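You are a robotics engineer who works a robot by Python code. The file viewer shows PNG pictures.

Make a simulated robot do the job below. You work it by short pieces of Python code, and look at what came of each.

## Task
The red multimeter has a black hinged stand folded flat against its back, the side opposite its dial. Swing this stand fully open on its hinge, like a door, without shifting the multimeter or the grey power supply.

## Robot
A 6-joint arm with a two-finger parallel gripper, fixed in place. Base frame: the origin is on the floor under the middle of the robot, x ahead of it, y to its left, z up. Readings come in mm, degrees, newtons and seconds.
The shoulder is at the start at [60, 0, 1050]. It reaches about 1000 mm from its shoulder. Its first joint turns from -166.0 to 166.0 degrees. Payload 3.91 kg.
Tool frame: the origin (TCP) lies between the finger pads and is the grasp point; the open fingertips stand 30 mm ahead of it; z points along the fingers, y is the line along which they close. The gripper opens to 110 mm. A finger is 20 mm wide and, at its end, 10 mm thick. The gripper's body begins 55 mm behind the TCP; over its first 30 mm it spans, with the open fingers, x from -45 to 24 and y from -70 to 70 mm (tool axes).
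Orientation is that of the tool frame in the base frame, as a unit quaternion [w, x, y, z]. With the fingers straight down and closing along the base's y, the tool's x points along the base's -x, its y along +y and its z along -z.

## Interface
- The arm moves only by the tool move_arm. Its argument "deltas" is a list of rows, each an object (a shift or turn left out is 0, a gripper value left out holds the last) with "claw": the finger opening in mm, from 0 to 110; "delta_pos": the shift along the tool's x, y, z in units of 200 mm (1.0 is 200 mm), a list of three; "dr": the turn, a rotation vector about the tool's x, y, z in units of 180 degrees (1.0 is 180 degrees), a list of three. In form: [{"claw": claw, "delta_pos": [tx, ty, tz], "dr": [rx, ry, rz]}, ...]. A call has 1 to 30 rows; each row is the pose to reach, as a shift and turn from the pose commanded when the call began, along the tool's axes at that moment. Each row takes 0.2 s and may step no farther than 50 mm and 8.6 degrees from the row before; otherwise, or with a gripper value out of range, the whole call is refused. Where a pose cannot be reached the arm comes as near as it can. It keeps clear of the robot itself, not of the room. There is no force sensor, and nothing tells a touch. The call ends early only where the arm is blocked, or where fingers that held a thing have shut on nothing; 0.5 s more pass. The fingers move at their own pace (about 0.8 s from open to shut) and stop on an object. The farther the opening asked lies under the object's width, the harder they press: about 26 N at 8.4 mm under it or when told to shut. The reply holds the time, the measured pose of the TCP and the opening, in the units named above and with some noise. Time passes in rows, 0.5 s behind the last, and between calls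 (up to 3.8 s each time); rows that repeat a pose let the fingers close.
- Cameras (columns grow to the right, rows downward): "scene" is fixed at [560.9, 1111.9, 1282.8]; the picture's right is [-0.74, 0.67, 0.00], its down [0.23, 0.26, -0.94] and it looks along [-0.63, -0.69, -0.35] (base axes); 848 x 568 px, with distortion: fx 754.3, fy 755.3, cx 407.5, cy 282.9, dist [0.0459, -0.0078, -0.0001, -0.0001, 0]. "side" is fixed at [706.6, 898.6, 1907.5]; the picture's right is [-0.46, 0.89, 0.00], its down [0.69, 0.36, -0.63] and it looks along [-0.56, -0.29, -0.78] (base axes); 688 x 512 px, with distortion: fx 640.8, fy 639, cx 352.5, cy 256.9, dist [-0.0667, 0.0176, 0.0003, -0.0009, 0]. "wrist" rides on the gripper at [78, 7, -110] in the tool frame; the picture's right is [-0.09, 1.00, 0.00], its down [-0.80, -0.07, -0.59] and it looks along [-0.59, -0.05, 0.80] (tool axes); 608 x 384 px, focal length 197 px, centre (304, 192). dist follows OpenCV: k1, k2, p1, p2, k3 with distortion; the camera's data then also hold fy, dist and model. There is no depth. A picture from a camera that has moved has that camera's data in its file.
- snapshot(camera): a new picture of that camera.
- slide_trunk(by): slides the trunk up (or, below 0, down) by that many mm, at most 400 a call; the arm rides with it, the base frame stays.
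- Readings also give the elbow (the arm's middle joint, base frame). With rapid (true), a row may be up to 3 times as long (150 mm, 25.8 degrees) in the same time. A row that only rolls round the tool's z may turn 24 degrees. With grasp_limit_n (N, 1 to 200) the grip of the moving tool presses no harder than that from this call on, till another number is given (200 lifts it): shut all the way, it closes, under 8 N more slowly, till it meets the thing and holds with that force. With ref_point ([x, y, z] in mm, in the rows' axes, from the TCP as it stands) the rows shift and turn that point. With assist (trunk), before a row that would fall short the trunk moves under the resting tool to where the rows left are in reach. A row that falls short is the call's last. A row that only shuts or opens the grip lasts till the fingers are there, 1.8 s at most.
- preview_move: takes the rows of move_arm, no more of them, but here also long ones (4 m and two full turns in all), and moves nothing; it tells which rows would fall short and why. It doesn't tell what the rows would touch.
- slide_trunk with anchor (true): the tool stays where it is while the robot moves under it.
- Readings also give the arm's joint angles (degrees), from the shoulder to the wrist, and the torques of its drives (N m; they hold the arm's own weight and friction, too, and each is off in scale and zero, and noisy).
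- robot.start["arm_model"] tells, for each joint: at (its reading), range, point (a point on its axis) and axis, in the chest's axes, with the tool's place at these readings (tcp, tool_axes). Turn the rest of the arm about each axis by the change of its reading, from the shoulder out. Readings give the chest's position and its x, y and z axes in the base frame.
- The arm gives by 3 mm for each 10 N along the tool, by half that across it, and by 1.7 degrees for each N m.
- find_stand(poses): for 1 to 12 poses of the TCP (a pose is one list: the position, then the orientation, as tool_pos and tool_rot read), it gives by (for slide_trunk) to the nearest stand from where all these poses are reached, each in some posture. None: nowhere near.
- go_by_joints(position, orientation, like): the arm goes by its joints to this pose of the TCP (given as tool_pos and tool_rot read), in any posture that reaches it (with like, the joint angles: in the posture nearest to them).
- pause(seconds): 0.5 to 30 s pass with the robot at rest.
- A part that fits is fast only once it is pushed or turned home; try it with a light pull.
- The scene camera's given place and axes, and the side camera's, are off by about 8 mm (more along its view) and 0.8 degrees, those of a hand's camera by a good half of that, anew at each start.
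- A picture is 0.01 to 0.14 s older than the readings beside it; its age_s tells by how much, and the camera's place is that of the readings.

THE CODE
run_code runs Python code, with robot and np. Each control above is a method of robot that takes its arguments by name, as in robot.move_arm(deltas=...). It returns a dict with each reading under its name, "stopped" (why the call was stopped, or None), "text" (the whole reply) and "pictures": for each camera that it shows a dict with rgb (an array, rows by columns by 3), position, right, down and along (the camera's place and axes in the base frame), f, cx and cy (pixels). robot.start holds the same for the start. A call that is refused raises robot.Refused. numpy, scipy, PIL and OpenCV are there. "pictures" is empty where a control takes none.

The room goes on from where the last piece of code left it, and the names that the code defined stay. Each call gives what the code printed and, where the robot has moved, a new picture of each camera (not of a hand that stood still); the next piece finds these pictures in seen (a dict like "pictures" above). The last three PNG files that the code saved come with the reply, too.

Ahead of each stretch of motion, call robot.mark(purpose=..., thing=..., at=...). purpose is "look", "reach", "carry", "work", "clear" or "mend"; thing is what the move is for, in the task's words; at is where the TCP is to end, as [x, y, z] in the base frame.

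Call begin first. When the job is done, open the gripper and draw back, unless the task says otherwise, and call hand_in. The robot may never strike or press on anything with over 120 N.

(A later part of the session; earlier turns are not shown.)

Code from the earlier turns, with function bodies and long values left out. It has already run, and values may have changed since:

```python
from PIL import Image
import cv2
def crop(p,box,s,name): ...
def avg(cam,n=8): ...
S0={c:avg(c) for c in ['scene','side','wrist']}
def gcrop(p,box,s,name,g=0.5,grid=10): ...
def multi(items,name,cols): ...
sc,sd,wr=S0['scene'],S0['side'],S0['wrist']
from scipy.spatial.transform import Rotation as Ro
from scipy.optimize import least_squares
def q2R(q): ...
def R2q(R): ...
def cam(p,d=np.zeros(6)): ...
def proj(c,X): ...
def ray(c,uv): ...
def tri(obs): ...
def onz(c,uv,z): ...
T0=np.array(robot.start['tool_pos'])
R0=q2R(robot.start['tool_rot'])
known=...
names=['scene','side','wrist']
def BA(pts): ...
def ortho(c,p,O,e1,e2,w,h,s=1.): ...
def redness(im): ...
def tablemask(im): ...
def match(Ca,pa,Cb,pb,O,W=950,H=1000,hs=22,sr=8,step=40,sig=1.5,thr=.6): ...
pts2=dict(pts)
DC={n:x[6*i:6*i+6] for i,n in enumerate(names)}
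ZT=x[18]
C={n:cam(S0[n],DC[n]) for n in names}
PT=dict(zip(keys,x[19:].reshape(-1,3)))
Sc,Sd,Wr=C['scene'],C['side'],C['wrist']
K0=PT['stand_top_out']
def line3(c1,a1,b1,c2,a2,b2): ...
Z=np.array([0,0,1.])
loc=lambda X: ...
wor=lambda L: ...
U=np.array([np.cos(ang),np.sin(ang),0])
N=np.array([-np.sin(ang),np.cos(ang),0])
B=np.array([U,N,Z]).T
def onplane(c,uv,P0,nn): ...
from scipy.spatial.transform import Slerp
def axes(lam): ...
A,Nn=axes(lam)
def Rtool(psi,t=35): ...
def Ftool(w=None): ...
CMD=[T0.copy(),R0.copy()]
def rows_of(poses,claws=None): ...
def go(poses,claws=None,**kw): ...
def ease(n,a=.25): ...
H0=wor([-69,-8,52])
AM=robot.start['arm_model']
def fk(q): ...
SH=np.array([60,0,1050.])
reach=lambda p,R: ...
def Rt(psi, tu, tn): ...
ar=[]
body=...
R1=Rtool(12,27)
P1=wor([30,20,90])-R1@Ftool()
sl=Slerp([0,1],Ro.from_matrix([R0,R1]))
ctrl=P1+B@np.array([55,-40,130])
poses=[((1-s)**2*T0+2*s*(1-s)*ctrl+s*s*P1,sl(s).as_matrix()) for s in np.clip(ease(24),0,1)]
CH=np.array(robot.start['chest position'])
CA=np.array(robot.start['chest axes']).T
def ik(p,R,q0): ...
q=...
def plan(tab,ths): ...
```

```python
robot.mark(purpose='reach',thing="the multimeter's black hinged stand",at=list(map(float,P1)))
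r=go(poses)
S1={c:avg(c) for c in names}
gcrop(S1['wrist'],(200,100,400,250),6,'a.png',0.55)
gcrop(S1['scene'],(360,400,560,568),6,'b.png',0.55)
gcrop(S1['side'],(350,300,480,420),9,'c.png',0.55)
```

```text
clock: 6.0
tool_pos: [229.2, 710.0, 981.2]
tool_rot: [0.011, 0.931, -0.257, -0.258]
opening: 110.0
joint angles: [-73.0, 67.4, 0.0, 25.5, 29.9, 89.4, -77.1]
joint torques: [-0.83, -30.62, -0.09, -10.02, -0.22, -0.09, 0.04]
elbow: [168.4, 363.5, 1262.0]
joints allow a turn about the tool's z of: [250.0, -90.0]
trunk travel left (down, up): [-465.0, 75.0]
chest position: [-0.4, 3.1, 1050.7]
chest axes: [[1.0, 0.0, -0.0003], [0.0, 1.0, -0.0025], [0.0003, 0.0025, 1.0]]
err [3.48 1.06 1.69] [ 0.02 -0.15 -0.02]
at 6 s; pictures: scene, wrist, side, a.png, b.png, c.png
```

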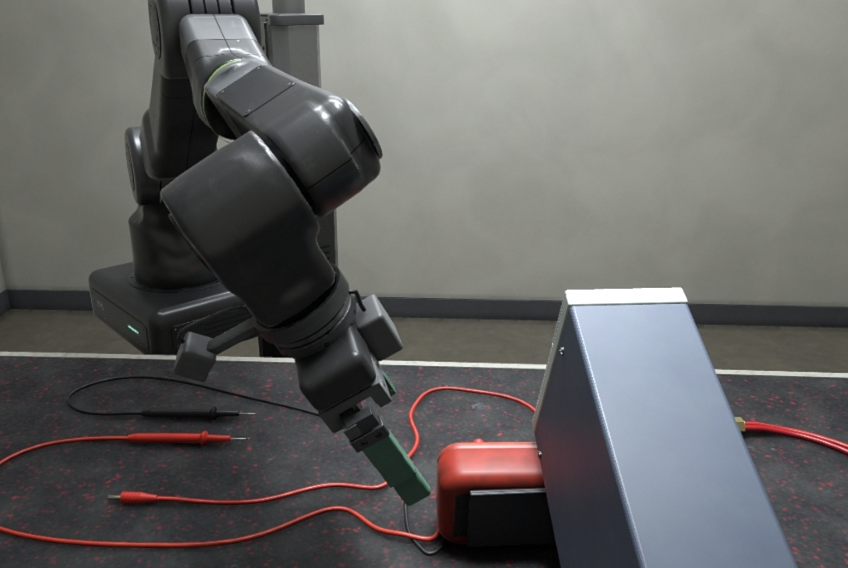

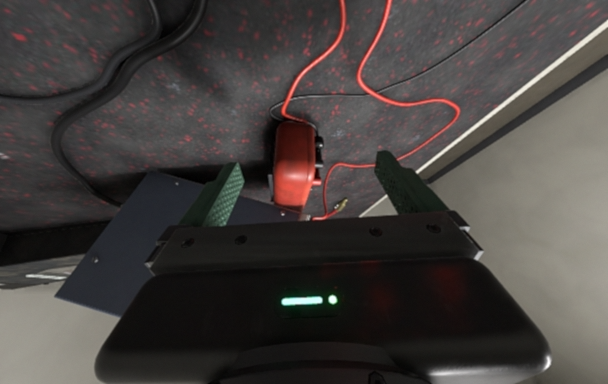

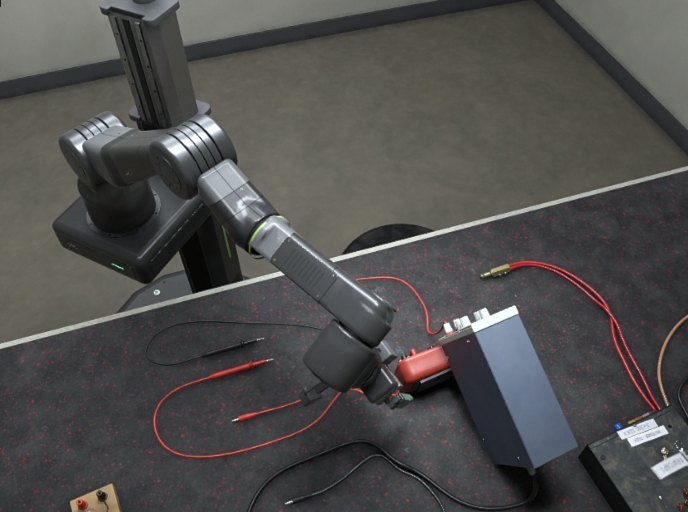

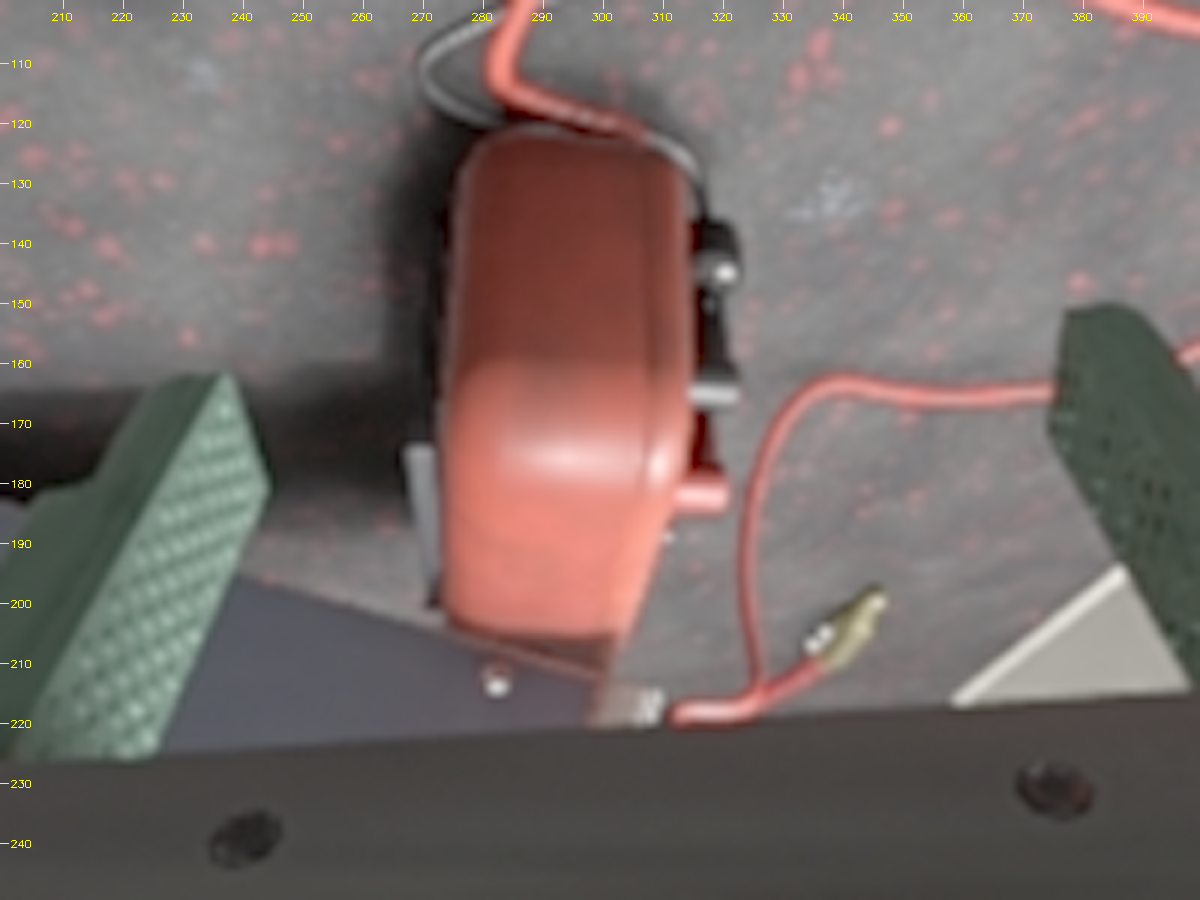

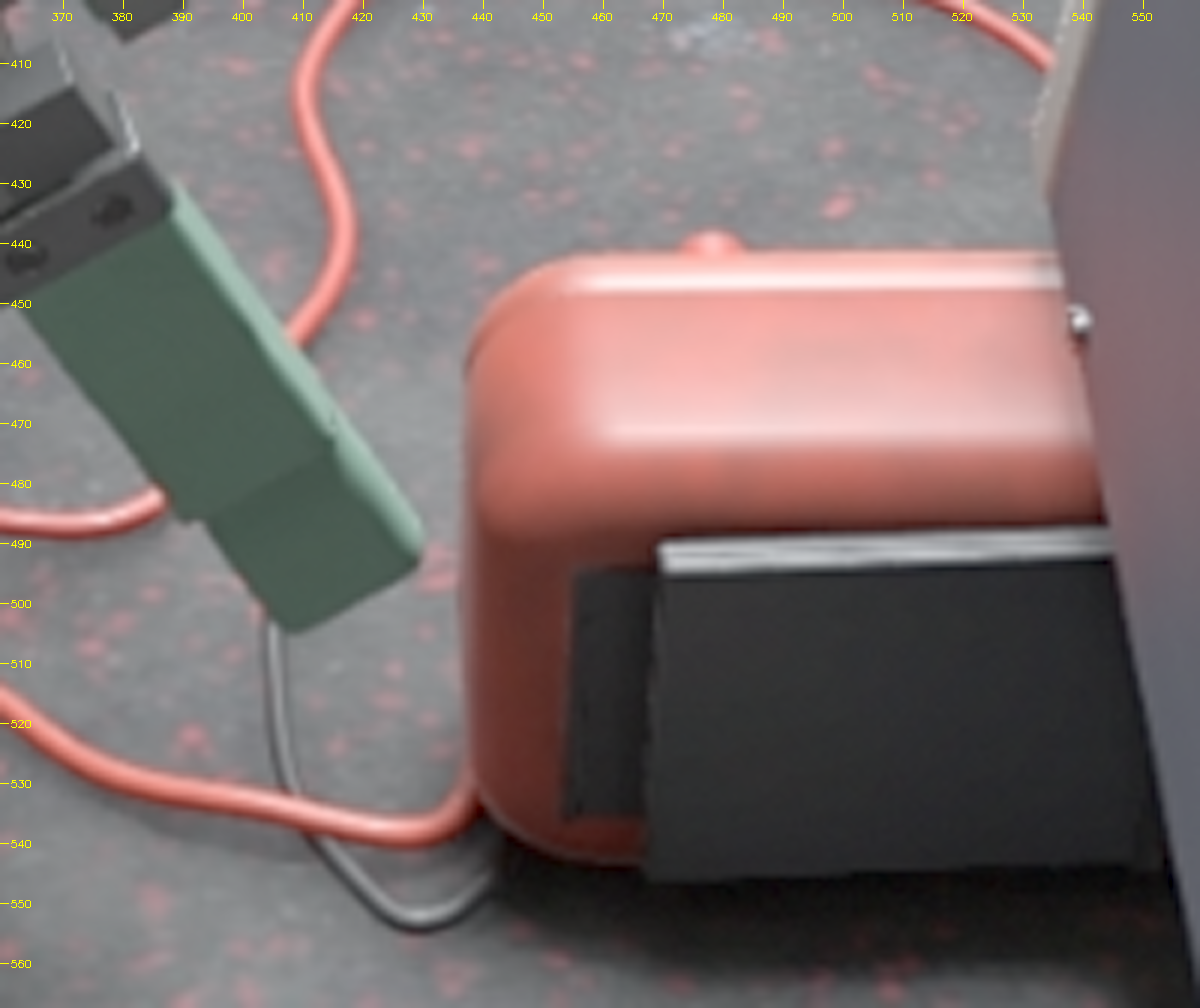

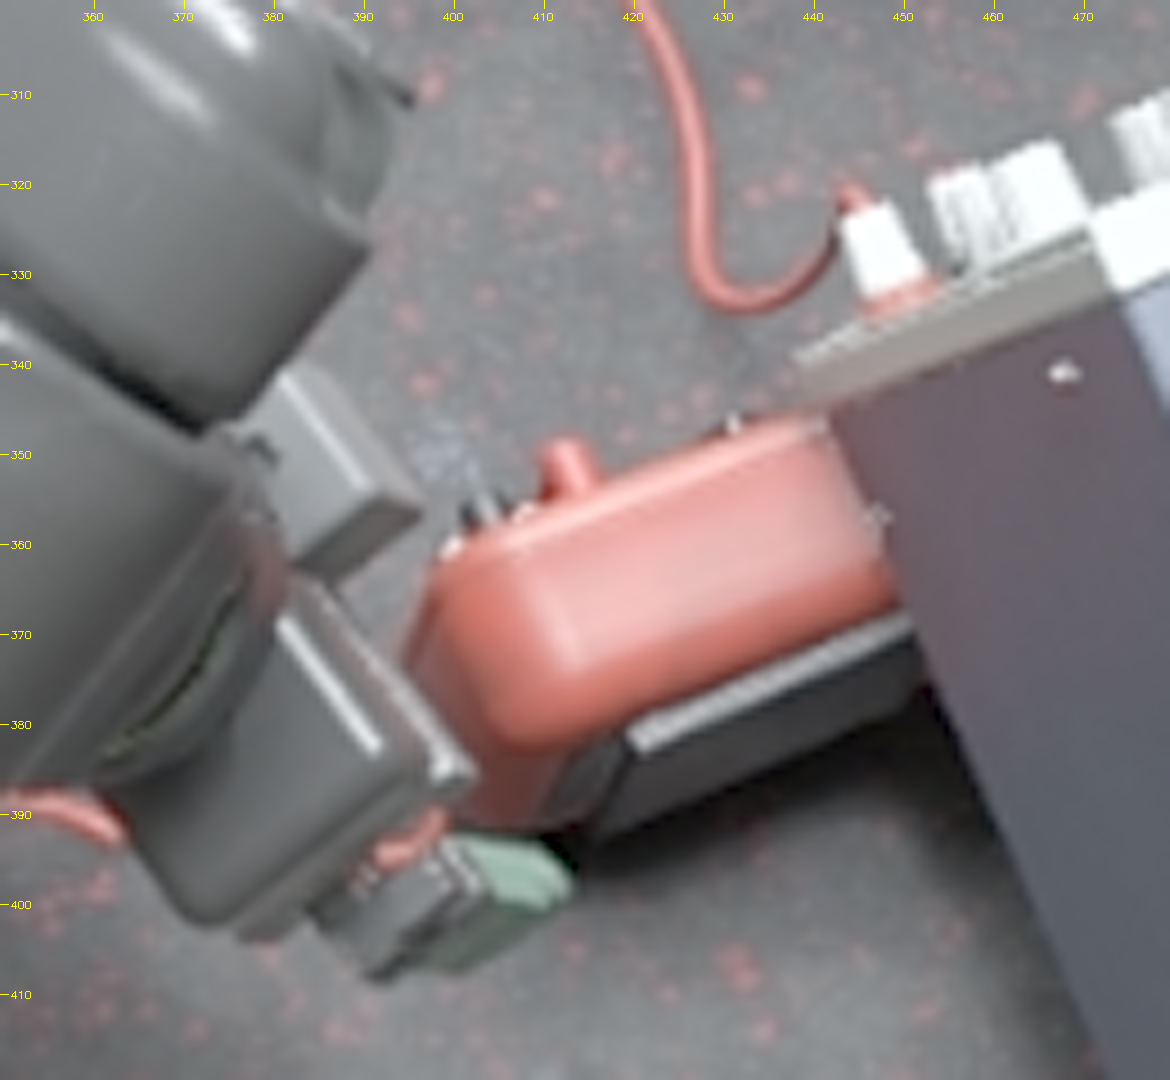

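```python
for i in range(3):
    s=robot.snapshot(camera='wrist'); print(s['pictures']['wrist']['position'],s['pictures']['wrist']['along'],[k for k in s])
cw0=cam(S0['wrist']); Rtc=R0.T@cw0['R']; print(Rtc, R0.T@(cw0['t']-T0))
T1=np.array(r['tool_pos']);Rm1=q2R(r['tool_rot']);cw1=cam(S1['wrist']);print(Rm1.T@cw1['R'],Rm1.T@(cw1['t']-T1))
pp,RR,_=fk(r['joint angles']);print('fk',np.array(r['chest position'])+np.array(r['chest axes']).T@pp,CH+CA@pp,'cmd',CMD[0],'meas',T1)
W1=cam(S1['wrist'],DC['wrist'])
print(proj(W1,[K0,PT['stand_bot_out'],PT['screwL'],PT['t_smudge']]))
for X in [(-10,-55,30),(-10,-62,30),(-10,-65,26),(10,-62,30),(10,-65,26)]:
    print(X,proj(Sc,T1+Rm1@X),proj(Sd,T1+Rm1@X))
m3=match(C['side'],sd,W1,S1['wrist'],np.array([-350,1150,ZT]),hs=14,step=25,thr=.75,sig=1.2)
print(len(m3),[(k,np.round(v[2:],1)) for k,v in m3.items()][::4])
a=S1['wrist']['f32'][115:220,250:330]; a=cv2.resize(a,None,fx=10,fy=10,interpolation=cv2.INTER_CUBIC); Image.fromarray((255*np.clip(a/90,0,1)**.5).astype(np.uint8)).save('b.png')
gcrop(S1['wrist'],(230,160,290,220),16,'a.png',0.55)
```

```text
[ 337.1  655.5 1040.3] [-0.8   0.42 -0.42] ['stopped', 'text', 'taken', 'pictures']
[ 337.1  655.5 1040.3] [-0.8   0.42 -0.42] ['stopped', 'text', 'taken', 'pictures']
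[ 337.1  655.5 1040.3] [-0.8   0.42 -0.42] ['stopped', 'text', 'taken', 'pictures']
[[-0.09 -0.8  -0.6 ]
 [ 1.   -0.07 -0.05]
 [-0.   -0.6   0.8 ]] [  78.42    6.08 -108.46]
[[-0.09 -0.8  -0.59]
 [ 1.   -0.07 -0.05]
 [-0.   -0.59  0.8 ]] [  77.6     5.29 -109.8 ]
fk [228.86 710.15 982.68] [228.43 707.86 983.31] cmd [225.87 711.47 979.51] meas [229.2 710.  981.2]
[[266.43 174.26]
 [269.1  134.38]
 [282.7  212.92]
 [339.55 131.93]]
(-10, -55, 30) [[428.52 483.94]] [[409.69 393.78]]
(-10, -62, 30) [[430.94 490.77]] [[412.26 397.21]]
(-10, -65, 26) [[429.66 490.5 ]] [[412.8  398.58]]
(10, -62, 30) [[407.02 504.02]] [[402.86 404.82]]
(10, -65, 26) [[405.54 503.86]] [[403.35 406.22]]
38 [((315, 165), array([ 0.8,  2.6, -3. ])), ((215, 265), array([ 0.8, -4.7, -1. ])), ((615, 290), array([ 0.9, -2. , -0.7])), ((590, 340), array([ 1. , -1.9, -0.8])), ((115, 390), array([0.8, 0.1, 1.6])), ((290, 390), array([ 0.8, -1.5, -0.6])), ((215, 440), array([ 0.8, -2. , -0.6])), ((390, 565), array([ 1. , -1.7, -0.6])), ((390, 640), array([ 1. , -1.9, -0.8])), ((415, 665), array([ 1. , -1.8, -0.5]))]
at 6 s; pictures: b.png, a.png
```

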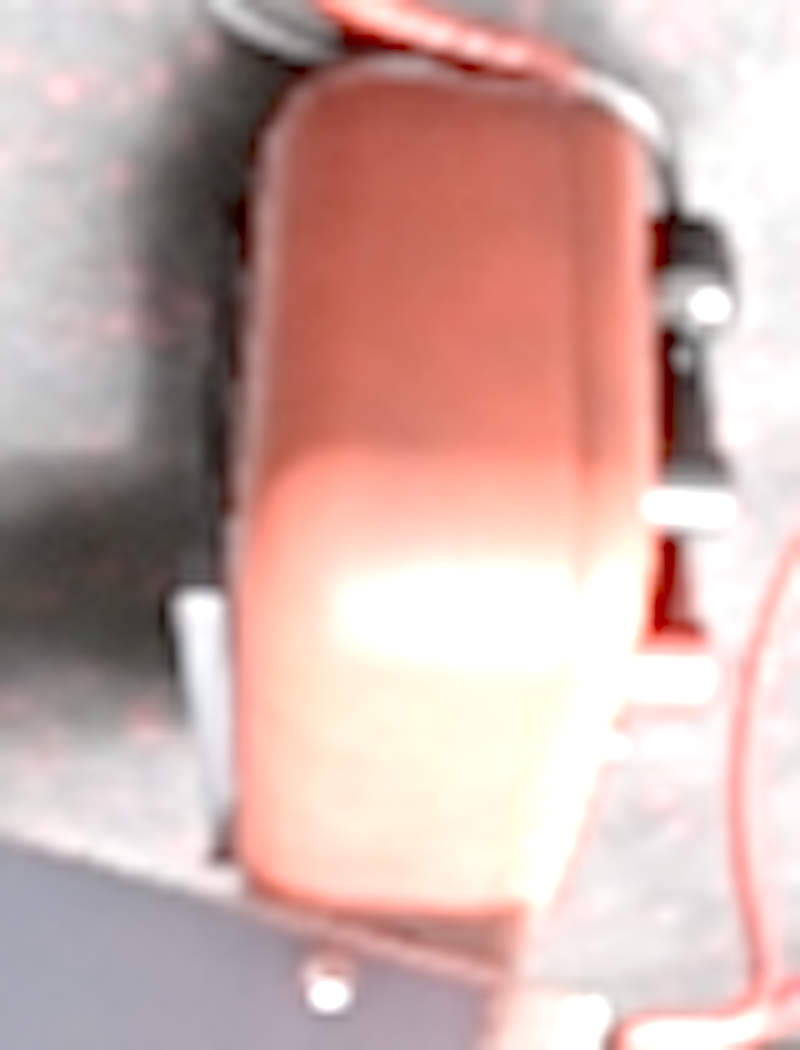

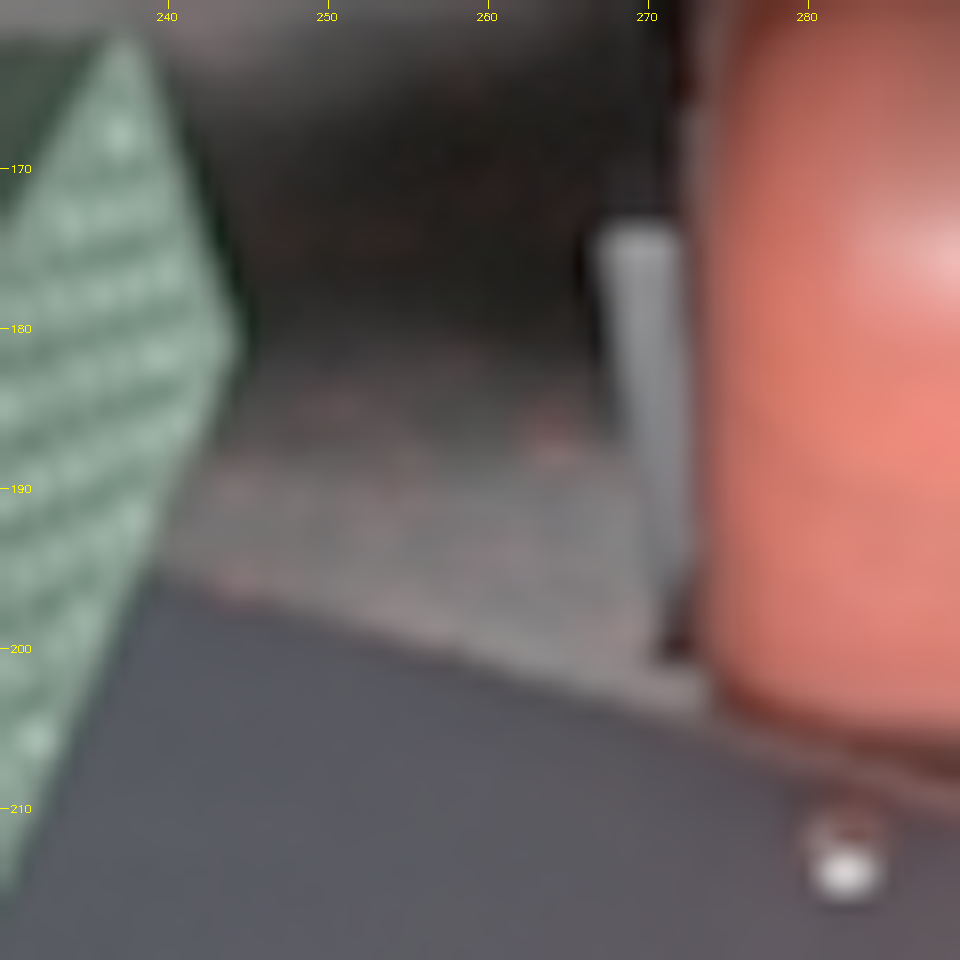

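```python
Rtc=Rm1.T@cw1['R']; Rtc=Ro.from_matrix([R0.T@cw0['R'],Rtc]).mean().as_matrix(); ttc=np.array([78,7,-110.])
def tool_from(p):
    c=cam(p);R=c['R']@Rtc.T;return c['t']-R@ttc,R
TP=[tool_from(S0['wrist']),tool_from(S1['wrist'])]
p3={k:dict(v) for k,v in pts2.items()}
for k,v in m3.items(): p3['t_w%d_%d'%k]=dict(side=v[0],w1=v[1])
m4=match(Sc,sc,W1,S1['wrist'],np.array([-350,1150,ZT]),hs=14,step=25,thr=.75,sig=1.2)
for k,v in m4.items(): p3['t_x%d_%d'%k]=dict(scene=v[0],w1=v[1])
p3['stand_top_out']['w1']=(266.9,173.6); p3['screwL']['w1']=(282.4,213.4)
p3['screwR']=dict(side=(483.2,439.3),w1=(176.5,184.5)); p3['screwRU']=dict(side=(517.8,457.5),w1=(95.5,260))
del p3['rtip']
kn=[(0,)+k for k in known[:4]]+[(1,'w1',(9.5,-55,30),(237.3,161.7)),(1,'w1',(-9.5,-55,30),(244.5,181)),(1,'w1',(9.5,55,30),(377,150.7)),(1,'w1',(-9.5,55,30),(373.7,171)),
 (1,'scene',(-9.5,-55,30),(430,487)),(1,'scene',(-9.5,-62,30),(429.7,494)),(1,'scene',(9.5,-62,30),(408.5,505.3)),(1,'side',(-9.5,-55,30),(410,393.3)),(1,'side',(-9.5,-65,26),(413.2,398))]
def wcam(T,R,d):
    return dict(R=R@Rtc@Ro.from_rotvec(np.radians(d[3:])).as_matrix(),t=T+R@(ttc+d[:3]),K=cw0['K'],D=cw0['D'])
def unpack(x):
    tp=[(TP[i][0]+x[19+6*i:22+6*i],Ro.from_rotvec(np.radians(x[22+6*i:25+6*i])).as_matrix()@TP[i][1]) for i in (0,1)]
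    return dict(scene=cam(sc,x[:6]),side=cam(sd,x[6:12]),wrist=wcam(*tp[0],x[12:18]),w1=wcam(*tp[1],x[12:18])),tp
keys=list(p3);C['w1']=W1
X0=np.array([tri([(C[n],uv) for n,uv in p3[k].items()]) for k in keys])
ob={n:([i for i,k in enumerate(keys) if n in p3[k]],np.array([p3[k][n] for k in keys if n in p3[k]])) for n in C}
ist=np.array([k.startswith('t_') for k in keys])
def res(x):
    cs,tp=unpack(x);Xs=x[31:].reshape(-1,3)
    r_=[x[:6]/[5,5,8,.5,.5,.5],x[6:12]/[5,5,8,.5,.5,.5],x[12:18]/[3,3,4,.3,.3,.3],x[19:31]/([2,2,2,.3,.3,.3]*2),(Xs[ist,2]-x[18])/.2]
    for i,n,X,uv in kn: r_.append((proj(cs[n],tp[i][0]+tp[i][1]@X)[0]-uv)/.8)
    for n,(ix,uv) in ob.items(): r_.append(((proj(cs[n],Xs[ix])-uv)/np.where(ist[ix],.25,.5)[:,None]).ravel())
    return np.concatenate(r_)
s=least_squares(res,np.r_[DC['scene'],DC['side'],np.zeros(6),ZT,np.zeros(12),X0.ravel()],loss='soft_l1');xb=s.x
print(xb[:18].reshape(3,6),xb[18],xb[19:31].reshape(2,6))
C,tp=unpack(xb);PT=dict(zip(keys,xb[31:].reshape(-1,3)));HE=xb[12:18];ZT=xb[18]
Sc,Sd,W1=C['scene'],C['side'],C['w1'];K0=PT['stand_top_out'];O0=np.array([K0[0],K0[1],ZT]);print(O0)
for k in keys:
    if not k.startswith('t_'): print(k,loc(PT[k]),[(proj(C[n],PT[k])[0]-uv).round(1) for n,uv in p3[k].items()])
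for i,n,X,uv in kn: print(n,X,proj(C[n],tp[i][0]+tp[i][1]@X)[0]-uv)
print('F',loc(tp[1][0]+tp[1][1]@[-9.5,-55,30]),'cam',loc(W1['t']))
for nm,uv in [('in corner',(272.2,173.6)),('hinge end out',(270.3,200.7)),('edge',(270.3,195)),('hinge in',(273,200.7))]: print(nm,loc(onplane(W1,uv,K0,A)))
for uv in [(274.8,135),(273.7,150),(272.7,165),(272.5,172)]: print('back sil',loc(onplane(W1,uv,wor([13,0,0]),U)))
for uv in [(272.8,178),(273,190),(273.2,197)]: print('back sil top',loc(onplane(W1,uv,K0,A)))
for uv in [(269.5,135),(269,150),(267.3,170)]: print('stand end out',loc(onplane(W1,uv,K0,U)))
for uv in [(469.3,497),(468.5,510),(467.5,530),(467.3,546.5)]: print('stand end scene',loc(onplane(Sc,uv,K0,Nn)))
```

```text
[[-3.06 -4.28  7.44 -0.29 -0.23 -0.06]
 [ 0.48  1.75  5.08 -0.09  0.49  0.92]
 [ 1.69 -2.02 -3.44  0.12  0.06 -0.02]] 859.8599827132844 [[ 0.44  2.06 -0.03  0.29  0.11  0.08]
 [-0.41 -0.97  0.03 -0.11  0.07  0.2 ]]
[193.35 771.37 859.86]
btip [ 207.29 -227.34    8.37] [array([ 0.1, -0. ]), array([-0.1,  0.1])]
rring [ 251.58 -182.41    7.13] [array([-0. , -0.1]), array([0.2, 0.2]), array([-0.3,  0.1])]
bring [ 252.92 -233.33    6.21] [array([0.1, 0. ]), array([-0., -0.]), array([-0.1,  0.2])]
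screwU [-56.4   23.72 200.08] [array([ 0.2, -0.3]), array([0.1, 0.6]), array([-0.5, -0.1])]
screwL [-54.87 -15.11  92.84] [array([-0.1,  0.2]), array([ 0.3, -0.1]), array([-0. ,  0.1]), array([0.3, 0.2])]
ptl [-56.94  18.51 242.47] [array([ 0.1, -0. ]), array([-0.2,  0.1])]
ptr [-135.83   15.39  242.37] [array([ 0.1, -0. ]), array([-0.3,  0.1])]
pbl [-55.07 -49.42  98.3 ] [array([-0.3, -0.1]), array([0.5, 0.3]), array([ 0.1, -0.6])]
stand_top_out [ 0.    0.   65.58] [array([-0.1,  0.5]), array([-0.2, -0. ]), array([0.3, 1. ])]
stand_bot_out [-0.12 -9.39  9.89] [array([ 0., -0.]), array([-0.,  0.])]
screwR [-61.06 116.99  28.55] [array([ 0.1, -0.9]), array([-0.3, -0.2])]
screwRU [-62.99 190.41 112.32] [array([-0. ,  0.1]), array([0.1, 0.1])]
scene (0, -60, 30) [-0.17  0.33]
scene (0, 60, 30) [0.27 0.3 ]
side (0, -60, 30) [0.28 1.31]
side (0, 60, 30) [-0.15  0.58]
w1 (9.5, -55, 30) [ 0.25 -0.14]
w1 (-9.5, -55, 30) [-0.67  0.07]
w1 (9.5, 55, 30) [-2.09 -0.28]
w1 (-9.5, 55, 30) [-1.64  0.33]
scene (-9.5, -55, 30) [-1.83 -1.37]
scene (-9.5, -62, 30) [ 0.95 -1.47]
scene (9.5, -62, 30) [-0.65 -0.13]
side (-9.5, -55, 30) [-0.31  1.17]
side (-9.5, -65, 26) [-0.35  1.28]
F [33.79 22.15 90.82] cam [187.3    8.4  182.32]
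in corner [ 2.47 -5.35 66.42]
hinge end out [-68.92  -2.24  65.93]
edge [-50.68  -2.52  65.97]
hinge in [-68.78  -5.96  66.52]
back sil [ 13.   -14.25  21.5 ]
back sil [ 13.   -10.13  42.9 ]
back sil [13.   -6.46 62.5 ]
back sil [13.   -5.13 71.13]
back sil top [-6.79 -5.95 66.52]
back sil top [-36.17  -6.07  66.54]
back sil top [-56.67  -6.26  66.57]
stand end out [-0.   -9.49  9.02]
stand end out [ 0.   -6.06 32.  ]
stand end out [-0.   -0.8  59.58]
stand end scene [ 0.62 -0.25 63.99]
stand end scene [ 0.67 -2.41 50.36]
stand end scene [ 0.56 -5.83 28.8 ]
stand end scene [-0.03 -8.73 10.44]
at 6 s; pictures: none, as the robot has not moved
```

```python
lam=np.radians(10);A,Nn=axes(lam)
BM=np.array([U,Nn,A]).T; K1=K0+0.4*U
lm=lambda X:(np.array(X)-K1)@BM
wm=lambda L:K1+np.array(L)@BM.T
FT=np.array([-9.5,-55,30.])
CMD[0],CMD[1]=tp[1][0].copy(),tp[1][1].copy()
def seg(Fa,Ra,Fb,Rb,n,a=.35):
    sl=Slerp([0,1],Ro.from_matrix([Ra,Rb]));out=[]
    for s in np.clip(ease(n,a),0,1):
        R=sl(s).as_matrix();out.append((Fa+(Fb-Fa)*s-R@FT,R))
    return out
curF=lambda:CMD[0]+CMD[1]@FT
print(lm(curF()))
ps=seg(curF(),CMD[1],wm([3.8,-2.2,-14]),Rtool(6,27),8)
robot.mark(purpose='reach',thing="the free edge of the multimeter's stand",at=list(map(float,ps[-1][0])))
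r=go(ps)
def look(n=6):
    S={c:avg(c,n) for c in names}
    gcrop(S['wrist'],(180,120,320,230),8,'a.png',0.55)
    gcrop(S['scene'],(420,430,570,568),7,'b.png',0.5)
    gcrop(S['side'],(380,335,480,425),11,'c.png',0.55)
    return S
def pnp(S):
    T,R=tool_from(S['wrist']);c=wcam(T,R,HE)
    m=match(W1,S1['wrist'],c,S['wrist'],np.array([-50,1050,ZT]),W=550,H=600,hs=14,step=18,thr=.8,sig=1.0)
    X=np.array([[-50+k[0],1050-k[1],ZT] for k in m]);uv=np.array([v[1] for v in m.values()])
    f=lambda d:(T+d[:3],Ro.from_rotvec(np.radians(d[3:])).as_matrix()@R)
    s=least_squares(lambda d:((proj(wcam(*f(d),HE),X)-uv)/.3).ravel(),np.zeros(6),loss='soft_l1')
    T,R=f(s.x);print('pnp',len(m),s.x,np.median(abs(s.fun))*.3,'F',lm(T+R@FT),'cmdF',lm(curF()));return T,R
S2=look();T2,R2=pnp(S2)
```

```text
[33.39 17.43 28.71]
clock: 7.9
tool_pos: [181.7, 711.0, 943.1]
tool_rot: [0.005, 0.917, -0.308, -0.256]
opening: 110.0
joint angles: [-76.7, 65.7, 0.0, 35.2, 30.1, 78.3, -72.2]
joint torques: [-0.9, -30.36, -0.26, -9.85, -0.25, -0.19, 0.07]
elbow: [145.4, 359.0, 1273.9]
joints allow a turn about the tool's z of: [240.0, -100.0]
trunk travel left (down, up): [-465.0, 75.0]
chest position: [-0.6, 3.2, 1050.7]
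chest axes: [[1.0, 0.0, -0.0001], [0.0, 1.0, -0.0026], [0.0001, 0.0026, 1.0]]
err [-1.38 -1.07 -0.1 ] [ 0.34  0.17 -0.13]
pnp 44 [ 1.27  0.4   1.35 -0.07  0.13  0.2 ] 0.04874842181084205 F [  3.56  -2.1  -13.9 ] cmdF [  3.8  -2.2 -14. ]
at 8 s; pictures: scene, wrist, side, a.png, b.png, c.png
```

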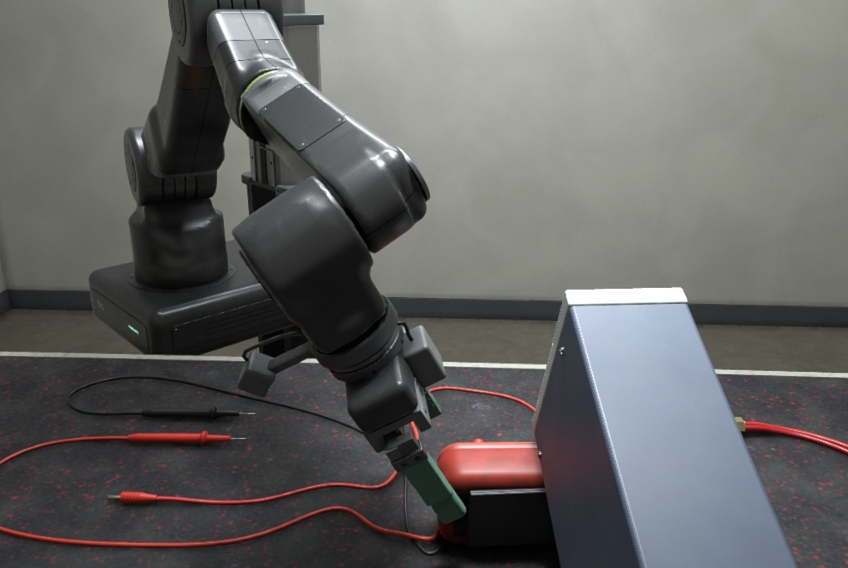

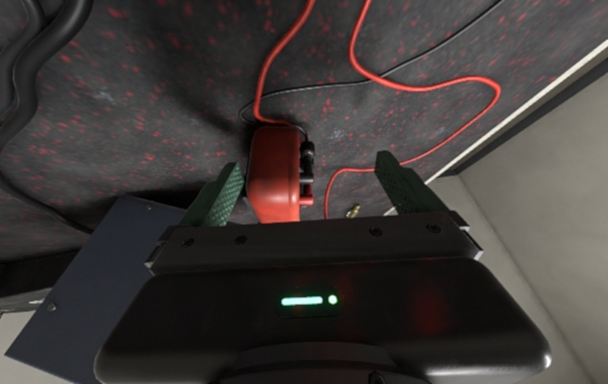

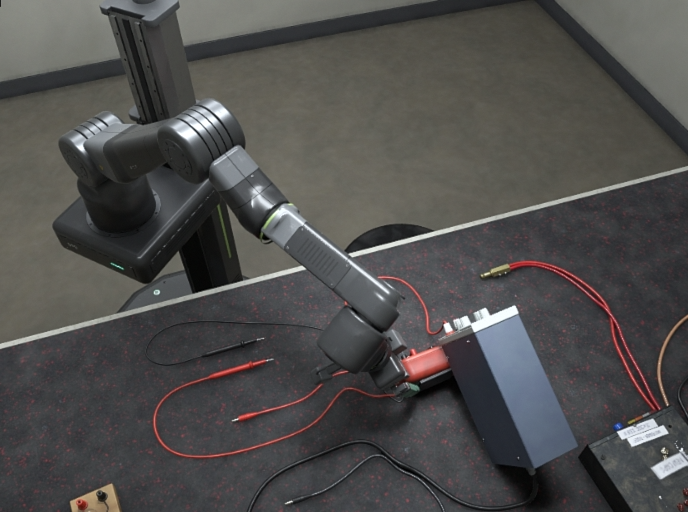

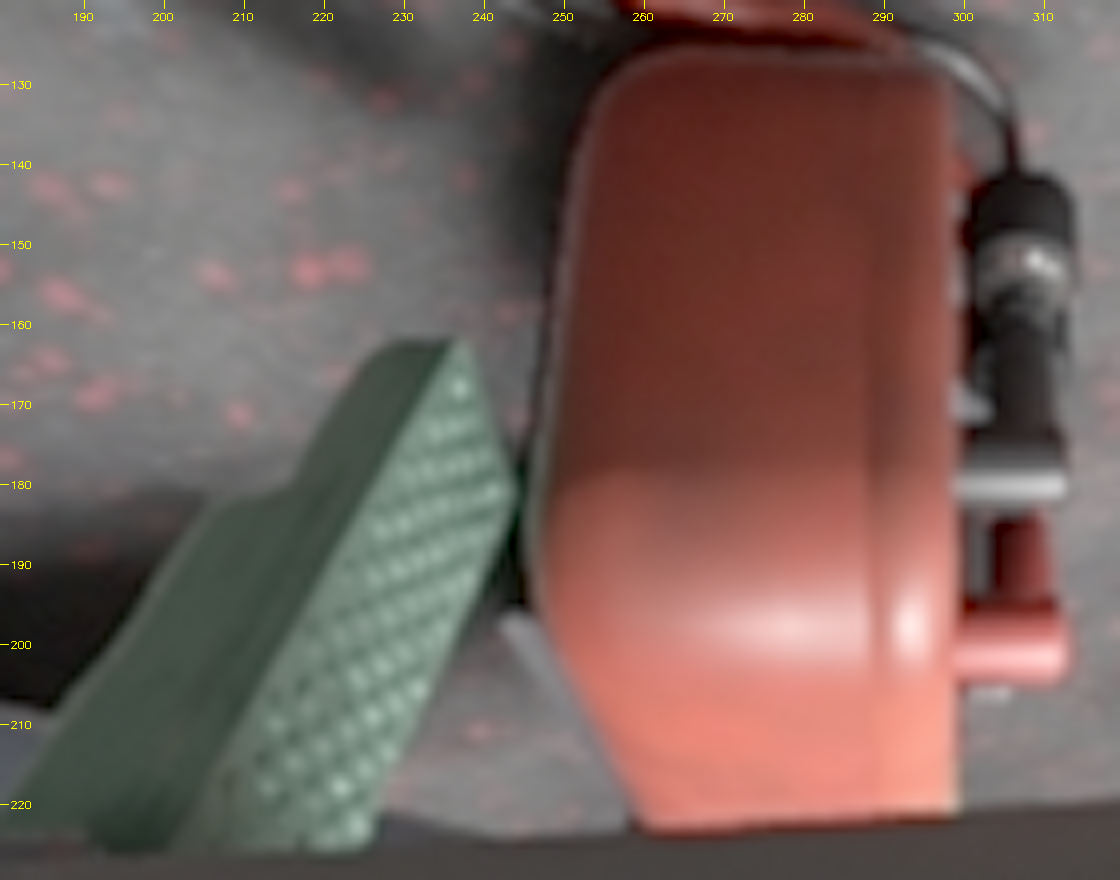

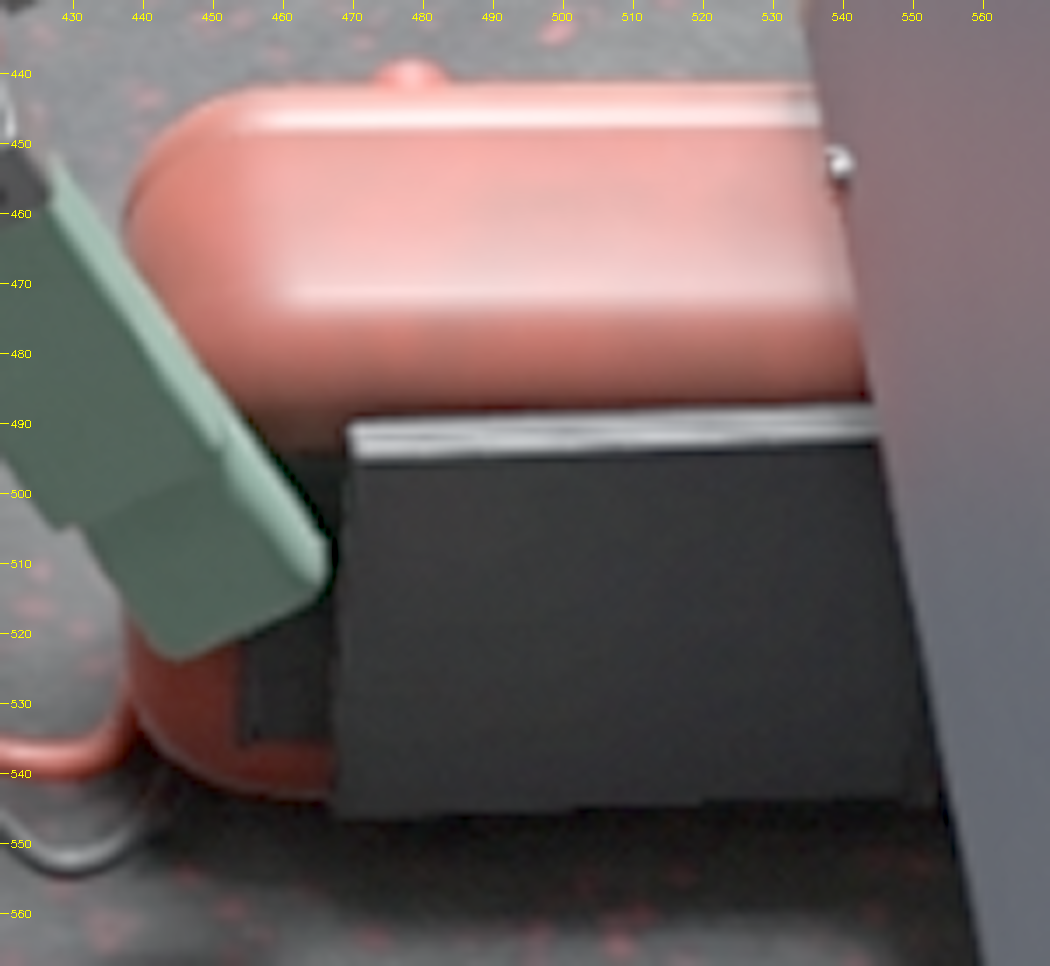

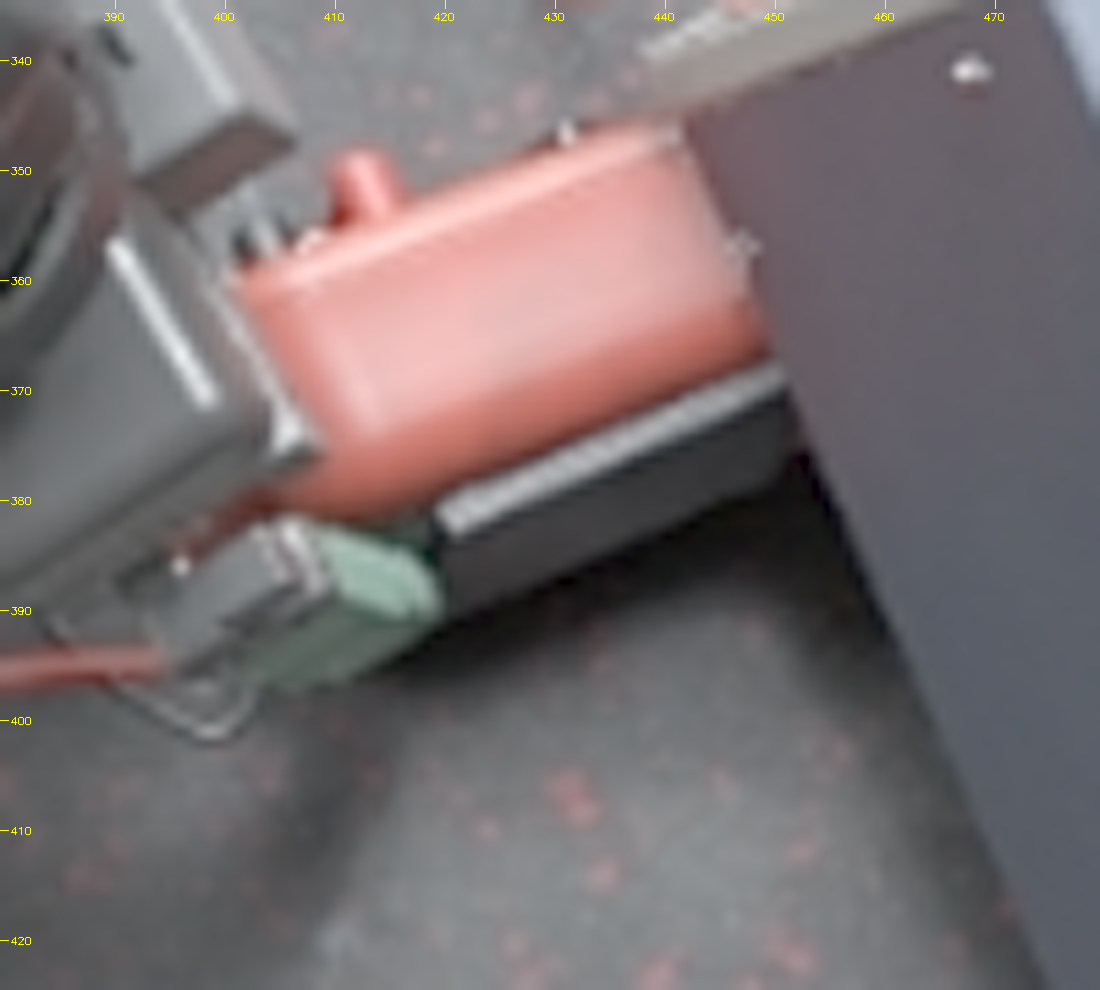

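```python
W2=wcam(T2,R2,HE)
print('stand corner pred',proj(W2,K1),'F pred',proj(W2,T2+R2@FT),proj(Sc,T2+R2@FT),proj(Sd,T2+R2@FT))
print('corner',lm(tri([(W2,(242,196.3)),(W1,(266.9,173.6)),(Sc,(470,495))])),lm(tri([(W2,(242,196.3)),(Sc,(470,495))])))
print('F',lm(tri([(W2,(244.3,181)),(Sc,(466.3,506))])))
print('back',lm(onplane(W2,(245.3,185),wm([14,0,0]),U)))
print(proj(Sc,[wm([0,0,-14]),wm([0,-3,-14]),wm([2,-3,-14])]))
g=S2['scene']['f32'][...,1]
for y in (500,503,506,508,510,512): print(y,g[y,460:473].round())
g=S0['scene']['f32'][...,1]
for y in (492,494,506): print(y,g[y,460:473].round())
def shift(a,b,box):
    x0,y0,x1,y1=box
    def ft(p):
        f=p['f32'];return cv2.GaussianBlur(f.astype(np.float32),(0,0),1.)
    Aa=ft(a)[y0:y1,x0:x1];Bb=ft(b)
    def f(d):
        w=cv2.warpAffine(Bb,np.array([[1,0,x0+d[0]],[0,1,y0+d[1]]]),(x1-x0,y1-y0),flags=cv2.INTER_CUBIC|cv2.WARP_INVERSE_MAP)
        return (w*(Aa.mean((0,1))/w.mean((0,1)))-Aa).ravel()
    d=np.zeros(2)
    for i in range(15):
        J=np.stack([(f(d+e)-f(d-e)) for e in np.eye(2)*.5],1);d-=np.linalg.lstsq(J,f(d),rcond=None)[0]
    return d
def moved(S):
    print('px shift: meter plug',shift(S0['scene'],S['scene'],(468,434,490,448)),'meter side',shift(S0['side'],S['side'],(407,344,436,360)),'psu',shift(S0['scene'],S['scene'],(660,278,700,315)),shift(S0['side'],S['side'],(500,298,525,325)))
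moved(S2)
```

```text
stand corner pred [[240.7  197.34]] F pred [[243.83 181.07]] [[464.1  506.35]] [[416.96 385.62]]
corner [-0.2  -0.47 -0.86] [-0.29 -1.07 -0.91]
F [  2.02  -2.39 -14.43]
back [14.   -6.78 -4.19]
[[468.89 508.44]
 [468.53 505.5 ]
 [465.99 505.53]]
500 [132.  72.  17.   2.   4.   4.   3.   4.   4.  11.  10.  15.  14.]
503 [129. 142. 130.  64.  12.   1.   2.   3.   3.   8.  11.  13.  14.]
506 [ 93. 112. 126. 139. 114.  53.   8.   2.   5.  14.  12.  12.  13.]
508 [ 60.  82. 102. 118. 129. 106.  37.   0.   4.  13.  13.  12.  13.]
510 [ 38.  51.  72.  92. 107. 102.  41.   2.   4.  10.  13.  13.  13.]
512 [35. 33. 37. 50. 66. 67. 24.  2.  6.  9. 12. 12. 12.]
492 [ 14.  14.  13.  12.  11.  11.  10.   9.   8.  23.  80. 131. 134.]
494 [ 13.   9.   7.   7.   6.   6.   5.   4.   4.  10.  50. 106. 132.]
506 [11. 11. 10.  9.  8.  8.  7.  6.  9. 19. 19. 16. 15.]
px shift: meter plug [-0.02  0.01] meter side [ 0.02 -0.03] psu [0.   0.02] [-0.    0.02]
at 8 s; pictures: none, as the robot has not moved
```

```python
def jac(q,pt):
    q=np.array(q,float);J=[]
    for i in (0,1,3,4,5,6):
        d=np.zeros(7);d[i]=.1;a=fk(q+d);b=fk(q-d);J.append(((a[0]+a[1]@pt)-(b[0]+b[1]@pt))/np.radians(.2)/1000)
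    return np.array(J)
def force(r,ref):
    dt=np.delete(np.array(r['joint torques'])-ref['joint torques'],2);J=jac(r['joint angles'],FT)
    f=np.linalg.lstsq(J,dt,rcond=None)[0];print('dtau',dt,'force by finger (u,n,axis)',f@BM);return f
rfree=r
Rg=Rtool(6,27)
ps=[(wm(L)-Rg@FT,Rg) for L in [(3,-3.4,-14),(2,-4,-14),(1.3,-4,-14),(0.8,-4,-14)]]
robot.mark(purpose='work',thing="the free edge of the multimeter's stand",at=list(map(float,ps[-1][0])))
r=go(ps);force(r,rfree)
S3=look();pnp(S3);moved(S3)
```

```text
clock: 8.8
tool_pos: [178.6, 711.9, 943.1]
tool_rot: [0.005, 0.917, -0.308, -0.256]
opening: 110.0
joint angles: [-76.9, 65.6, 0.0, 35.2, 30.1, 78.2, -72.0]
joint torques: [-1.01, -29.97, -0.33, -9.85, -0.28, -0.01, 0.08]
elbow: [142.3, 361.8, 1273.3]
joints allow a turn about the tool's z of: [240.0, -100.0]
trunk travel left (down, up): [-465.0, 75.0]
chest position: [-0.6, 3.3, 1050.7]
chest axes: [[1.0, 0.0, -0.0001], [0.0, 1.0, -0.0026], [0.0001, 0.0026, 1.0]]
err [-1.31 -0.64 -0.42] [ 0.34  0.17 -0.13]
dtau [-0.11  0.39  0.   -0.03  0.18  0.01] force by finger (u,n,axis) [-0.18  0.11 -0.44]
pnp 42 [ 1.94 -1.31  0.62 -0.17  0.13  0.22] 0.045149124882470915 F [  0.83  -3.42 -14.05] cmdF [  0.8  -4.  -14. ]
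px shift: meter plug [0.03 0.02] meter side [0.02 0.  ] psu [-0.02 -0.02] [0.   0.03]
at 9 s; pictures: scene, wrist, side, a.png, b.png, c.png
```

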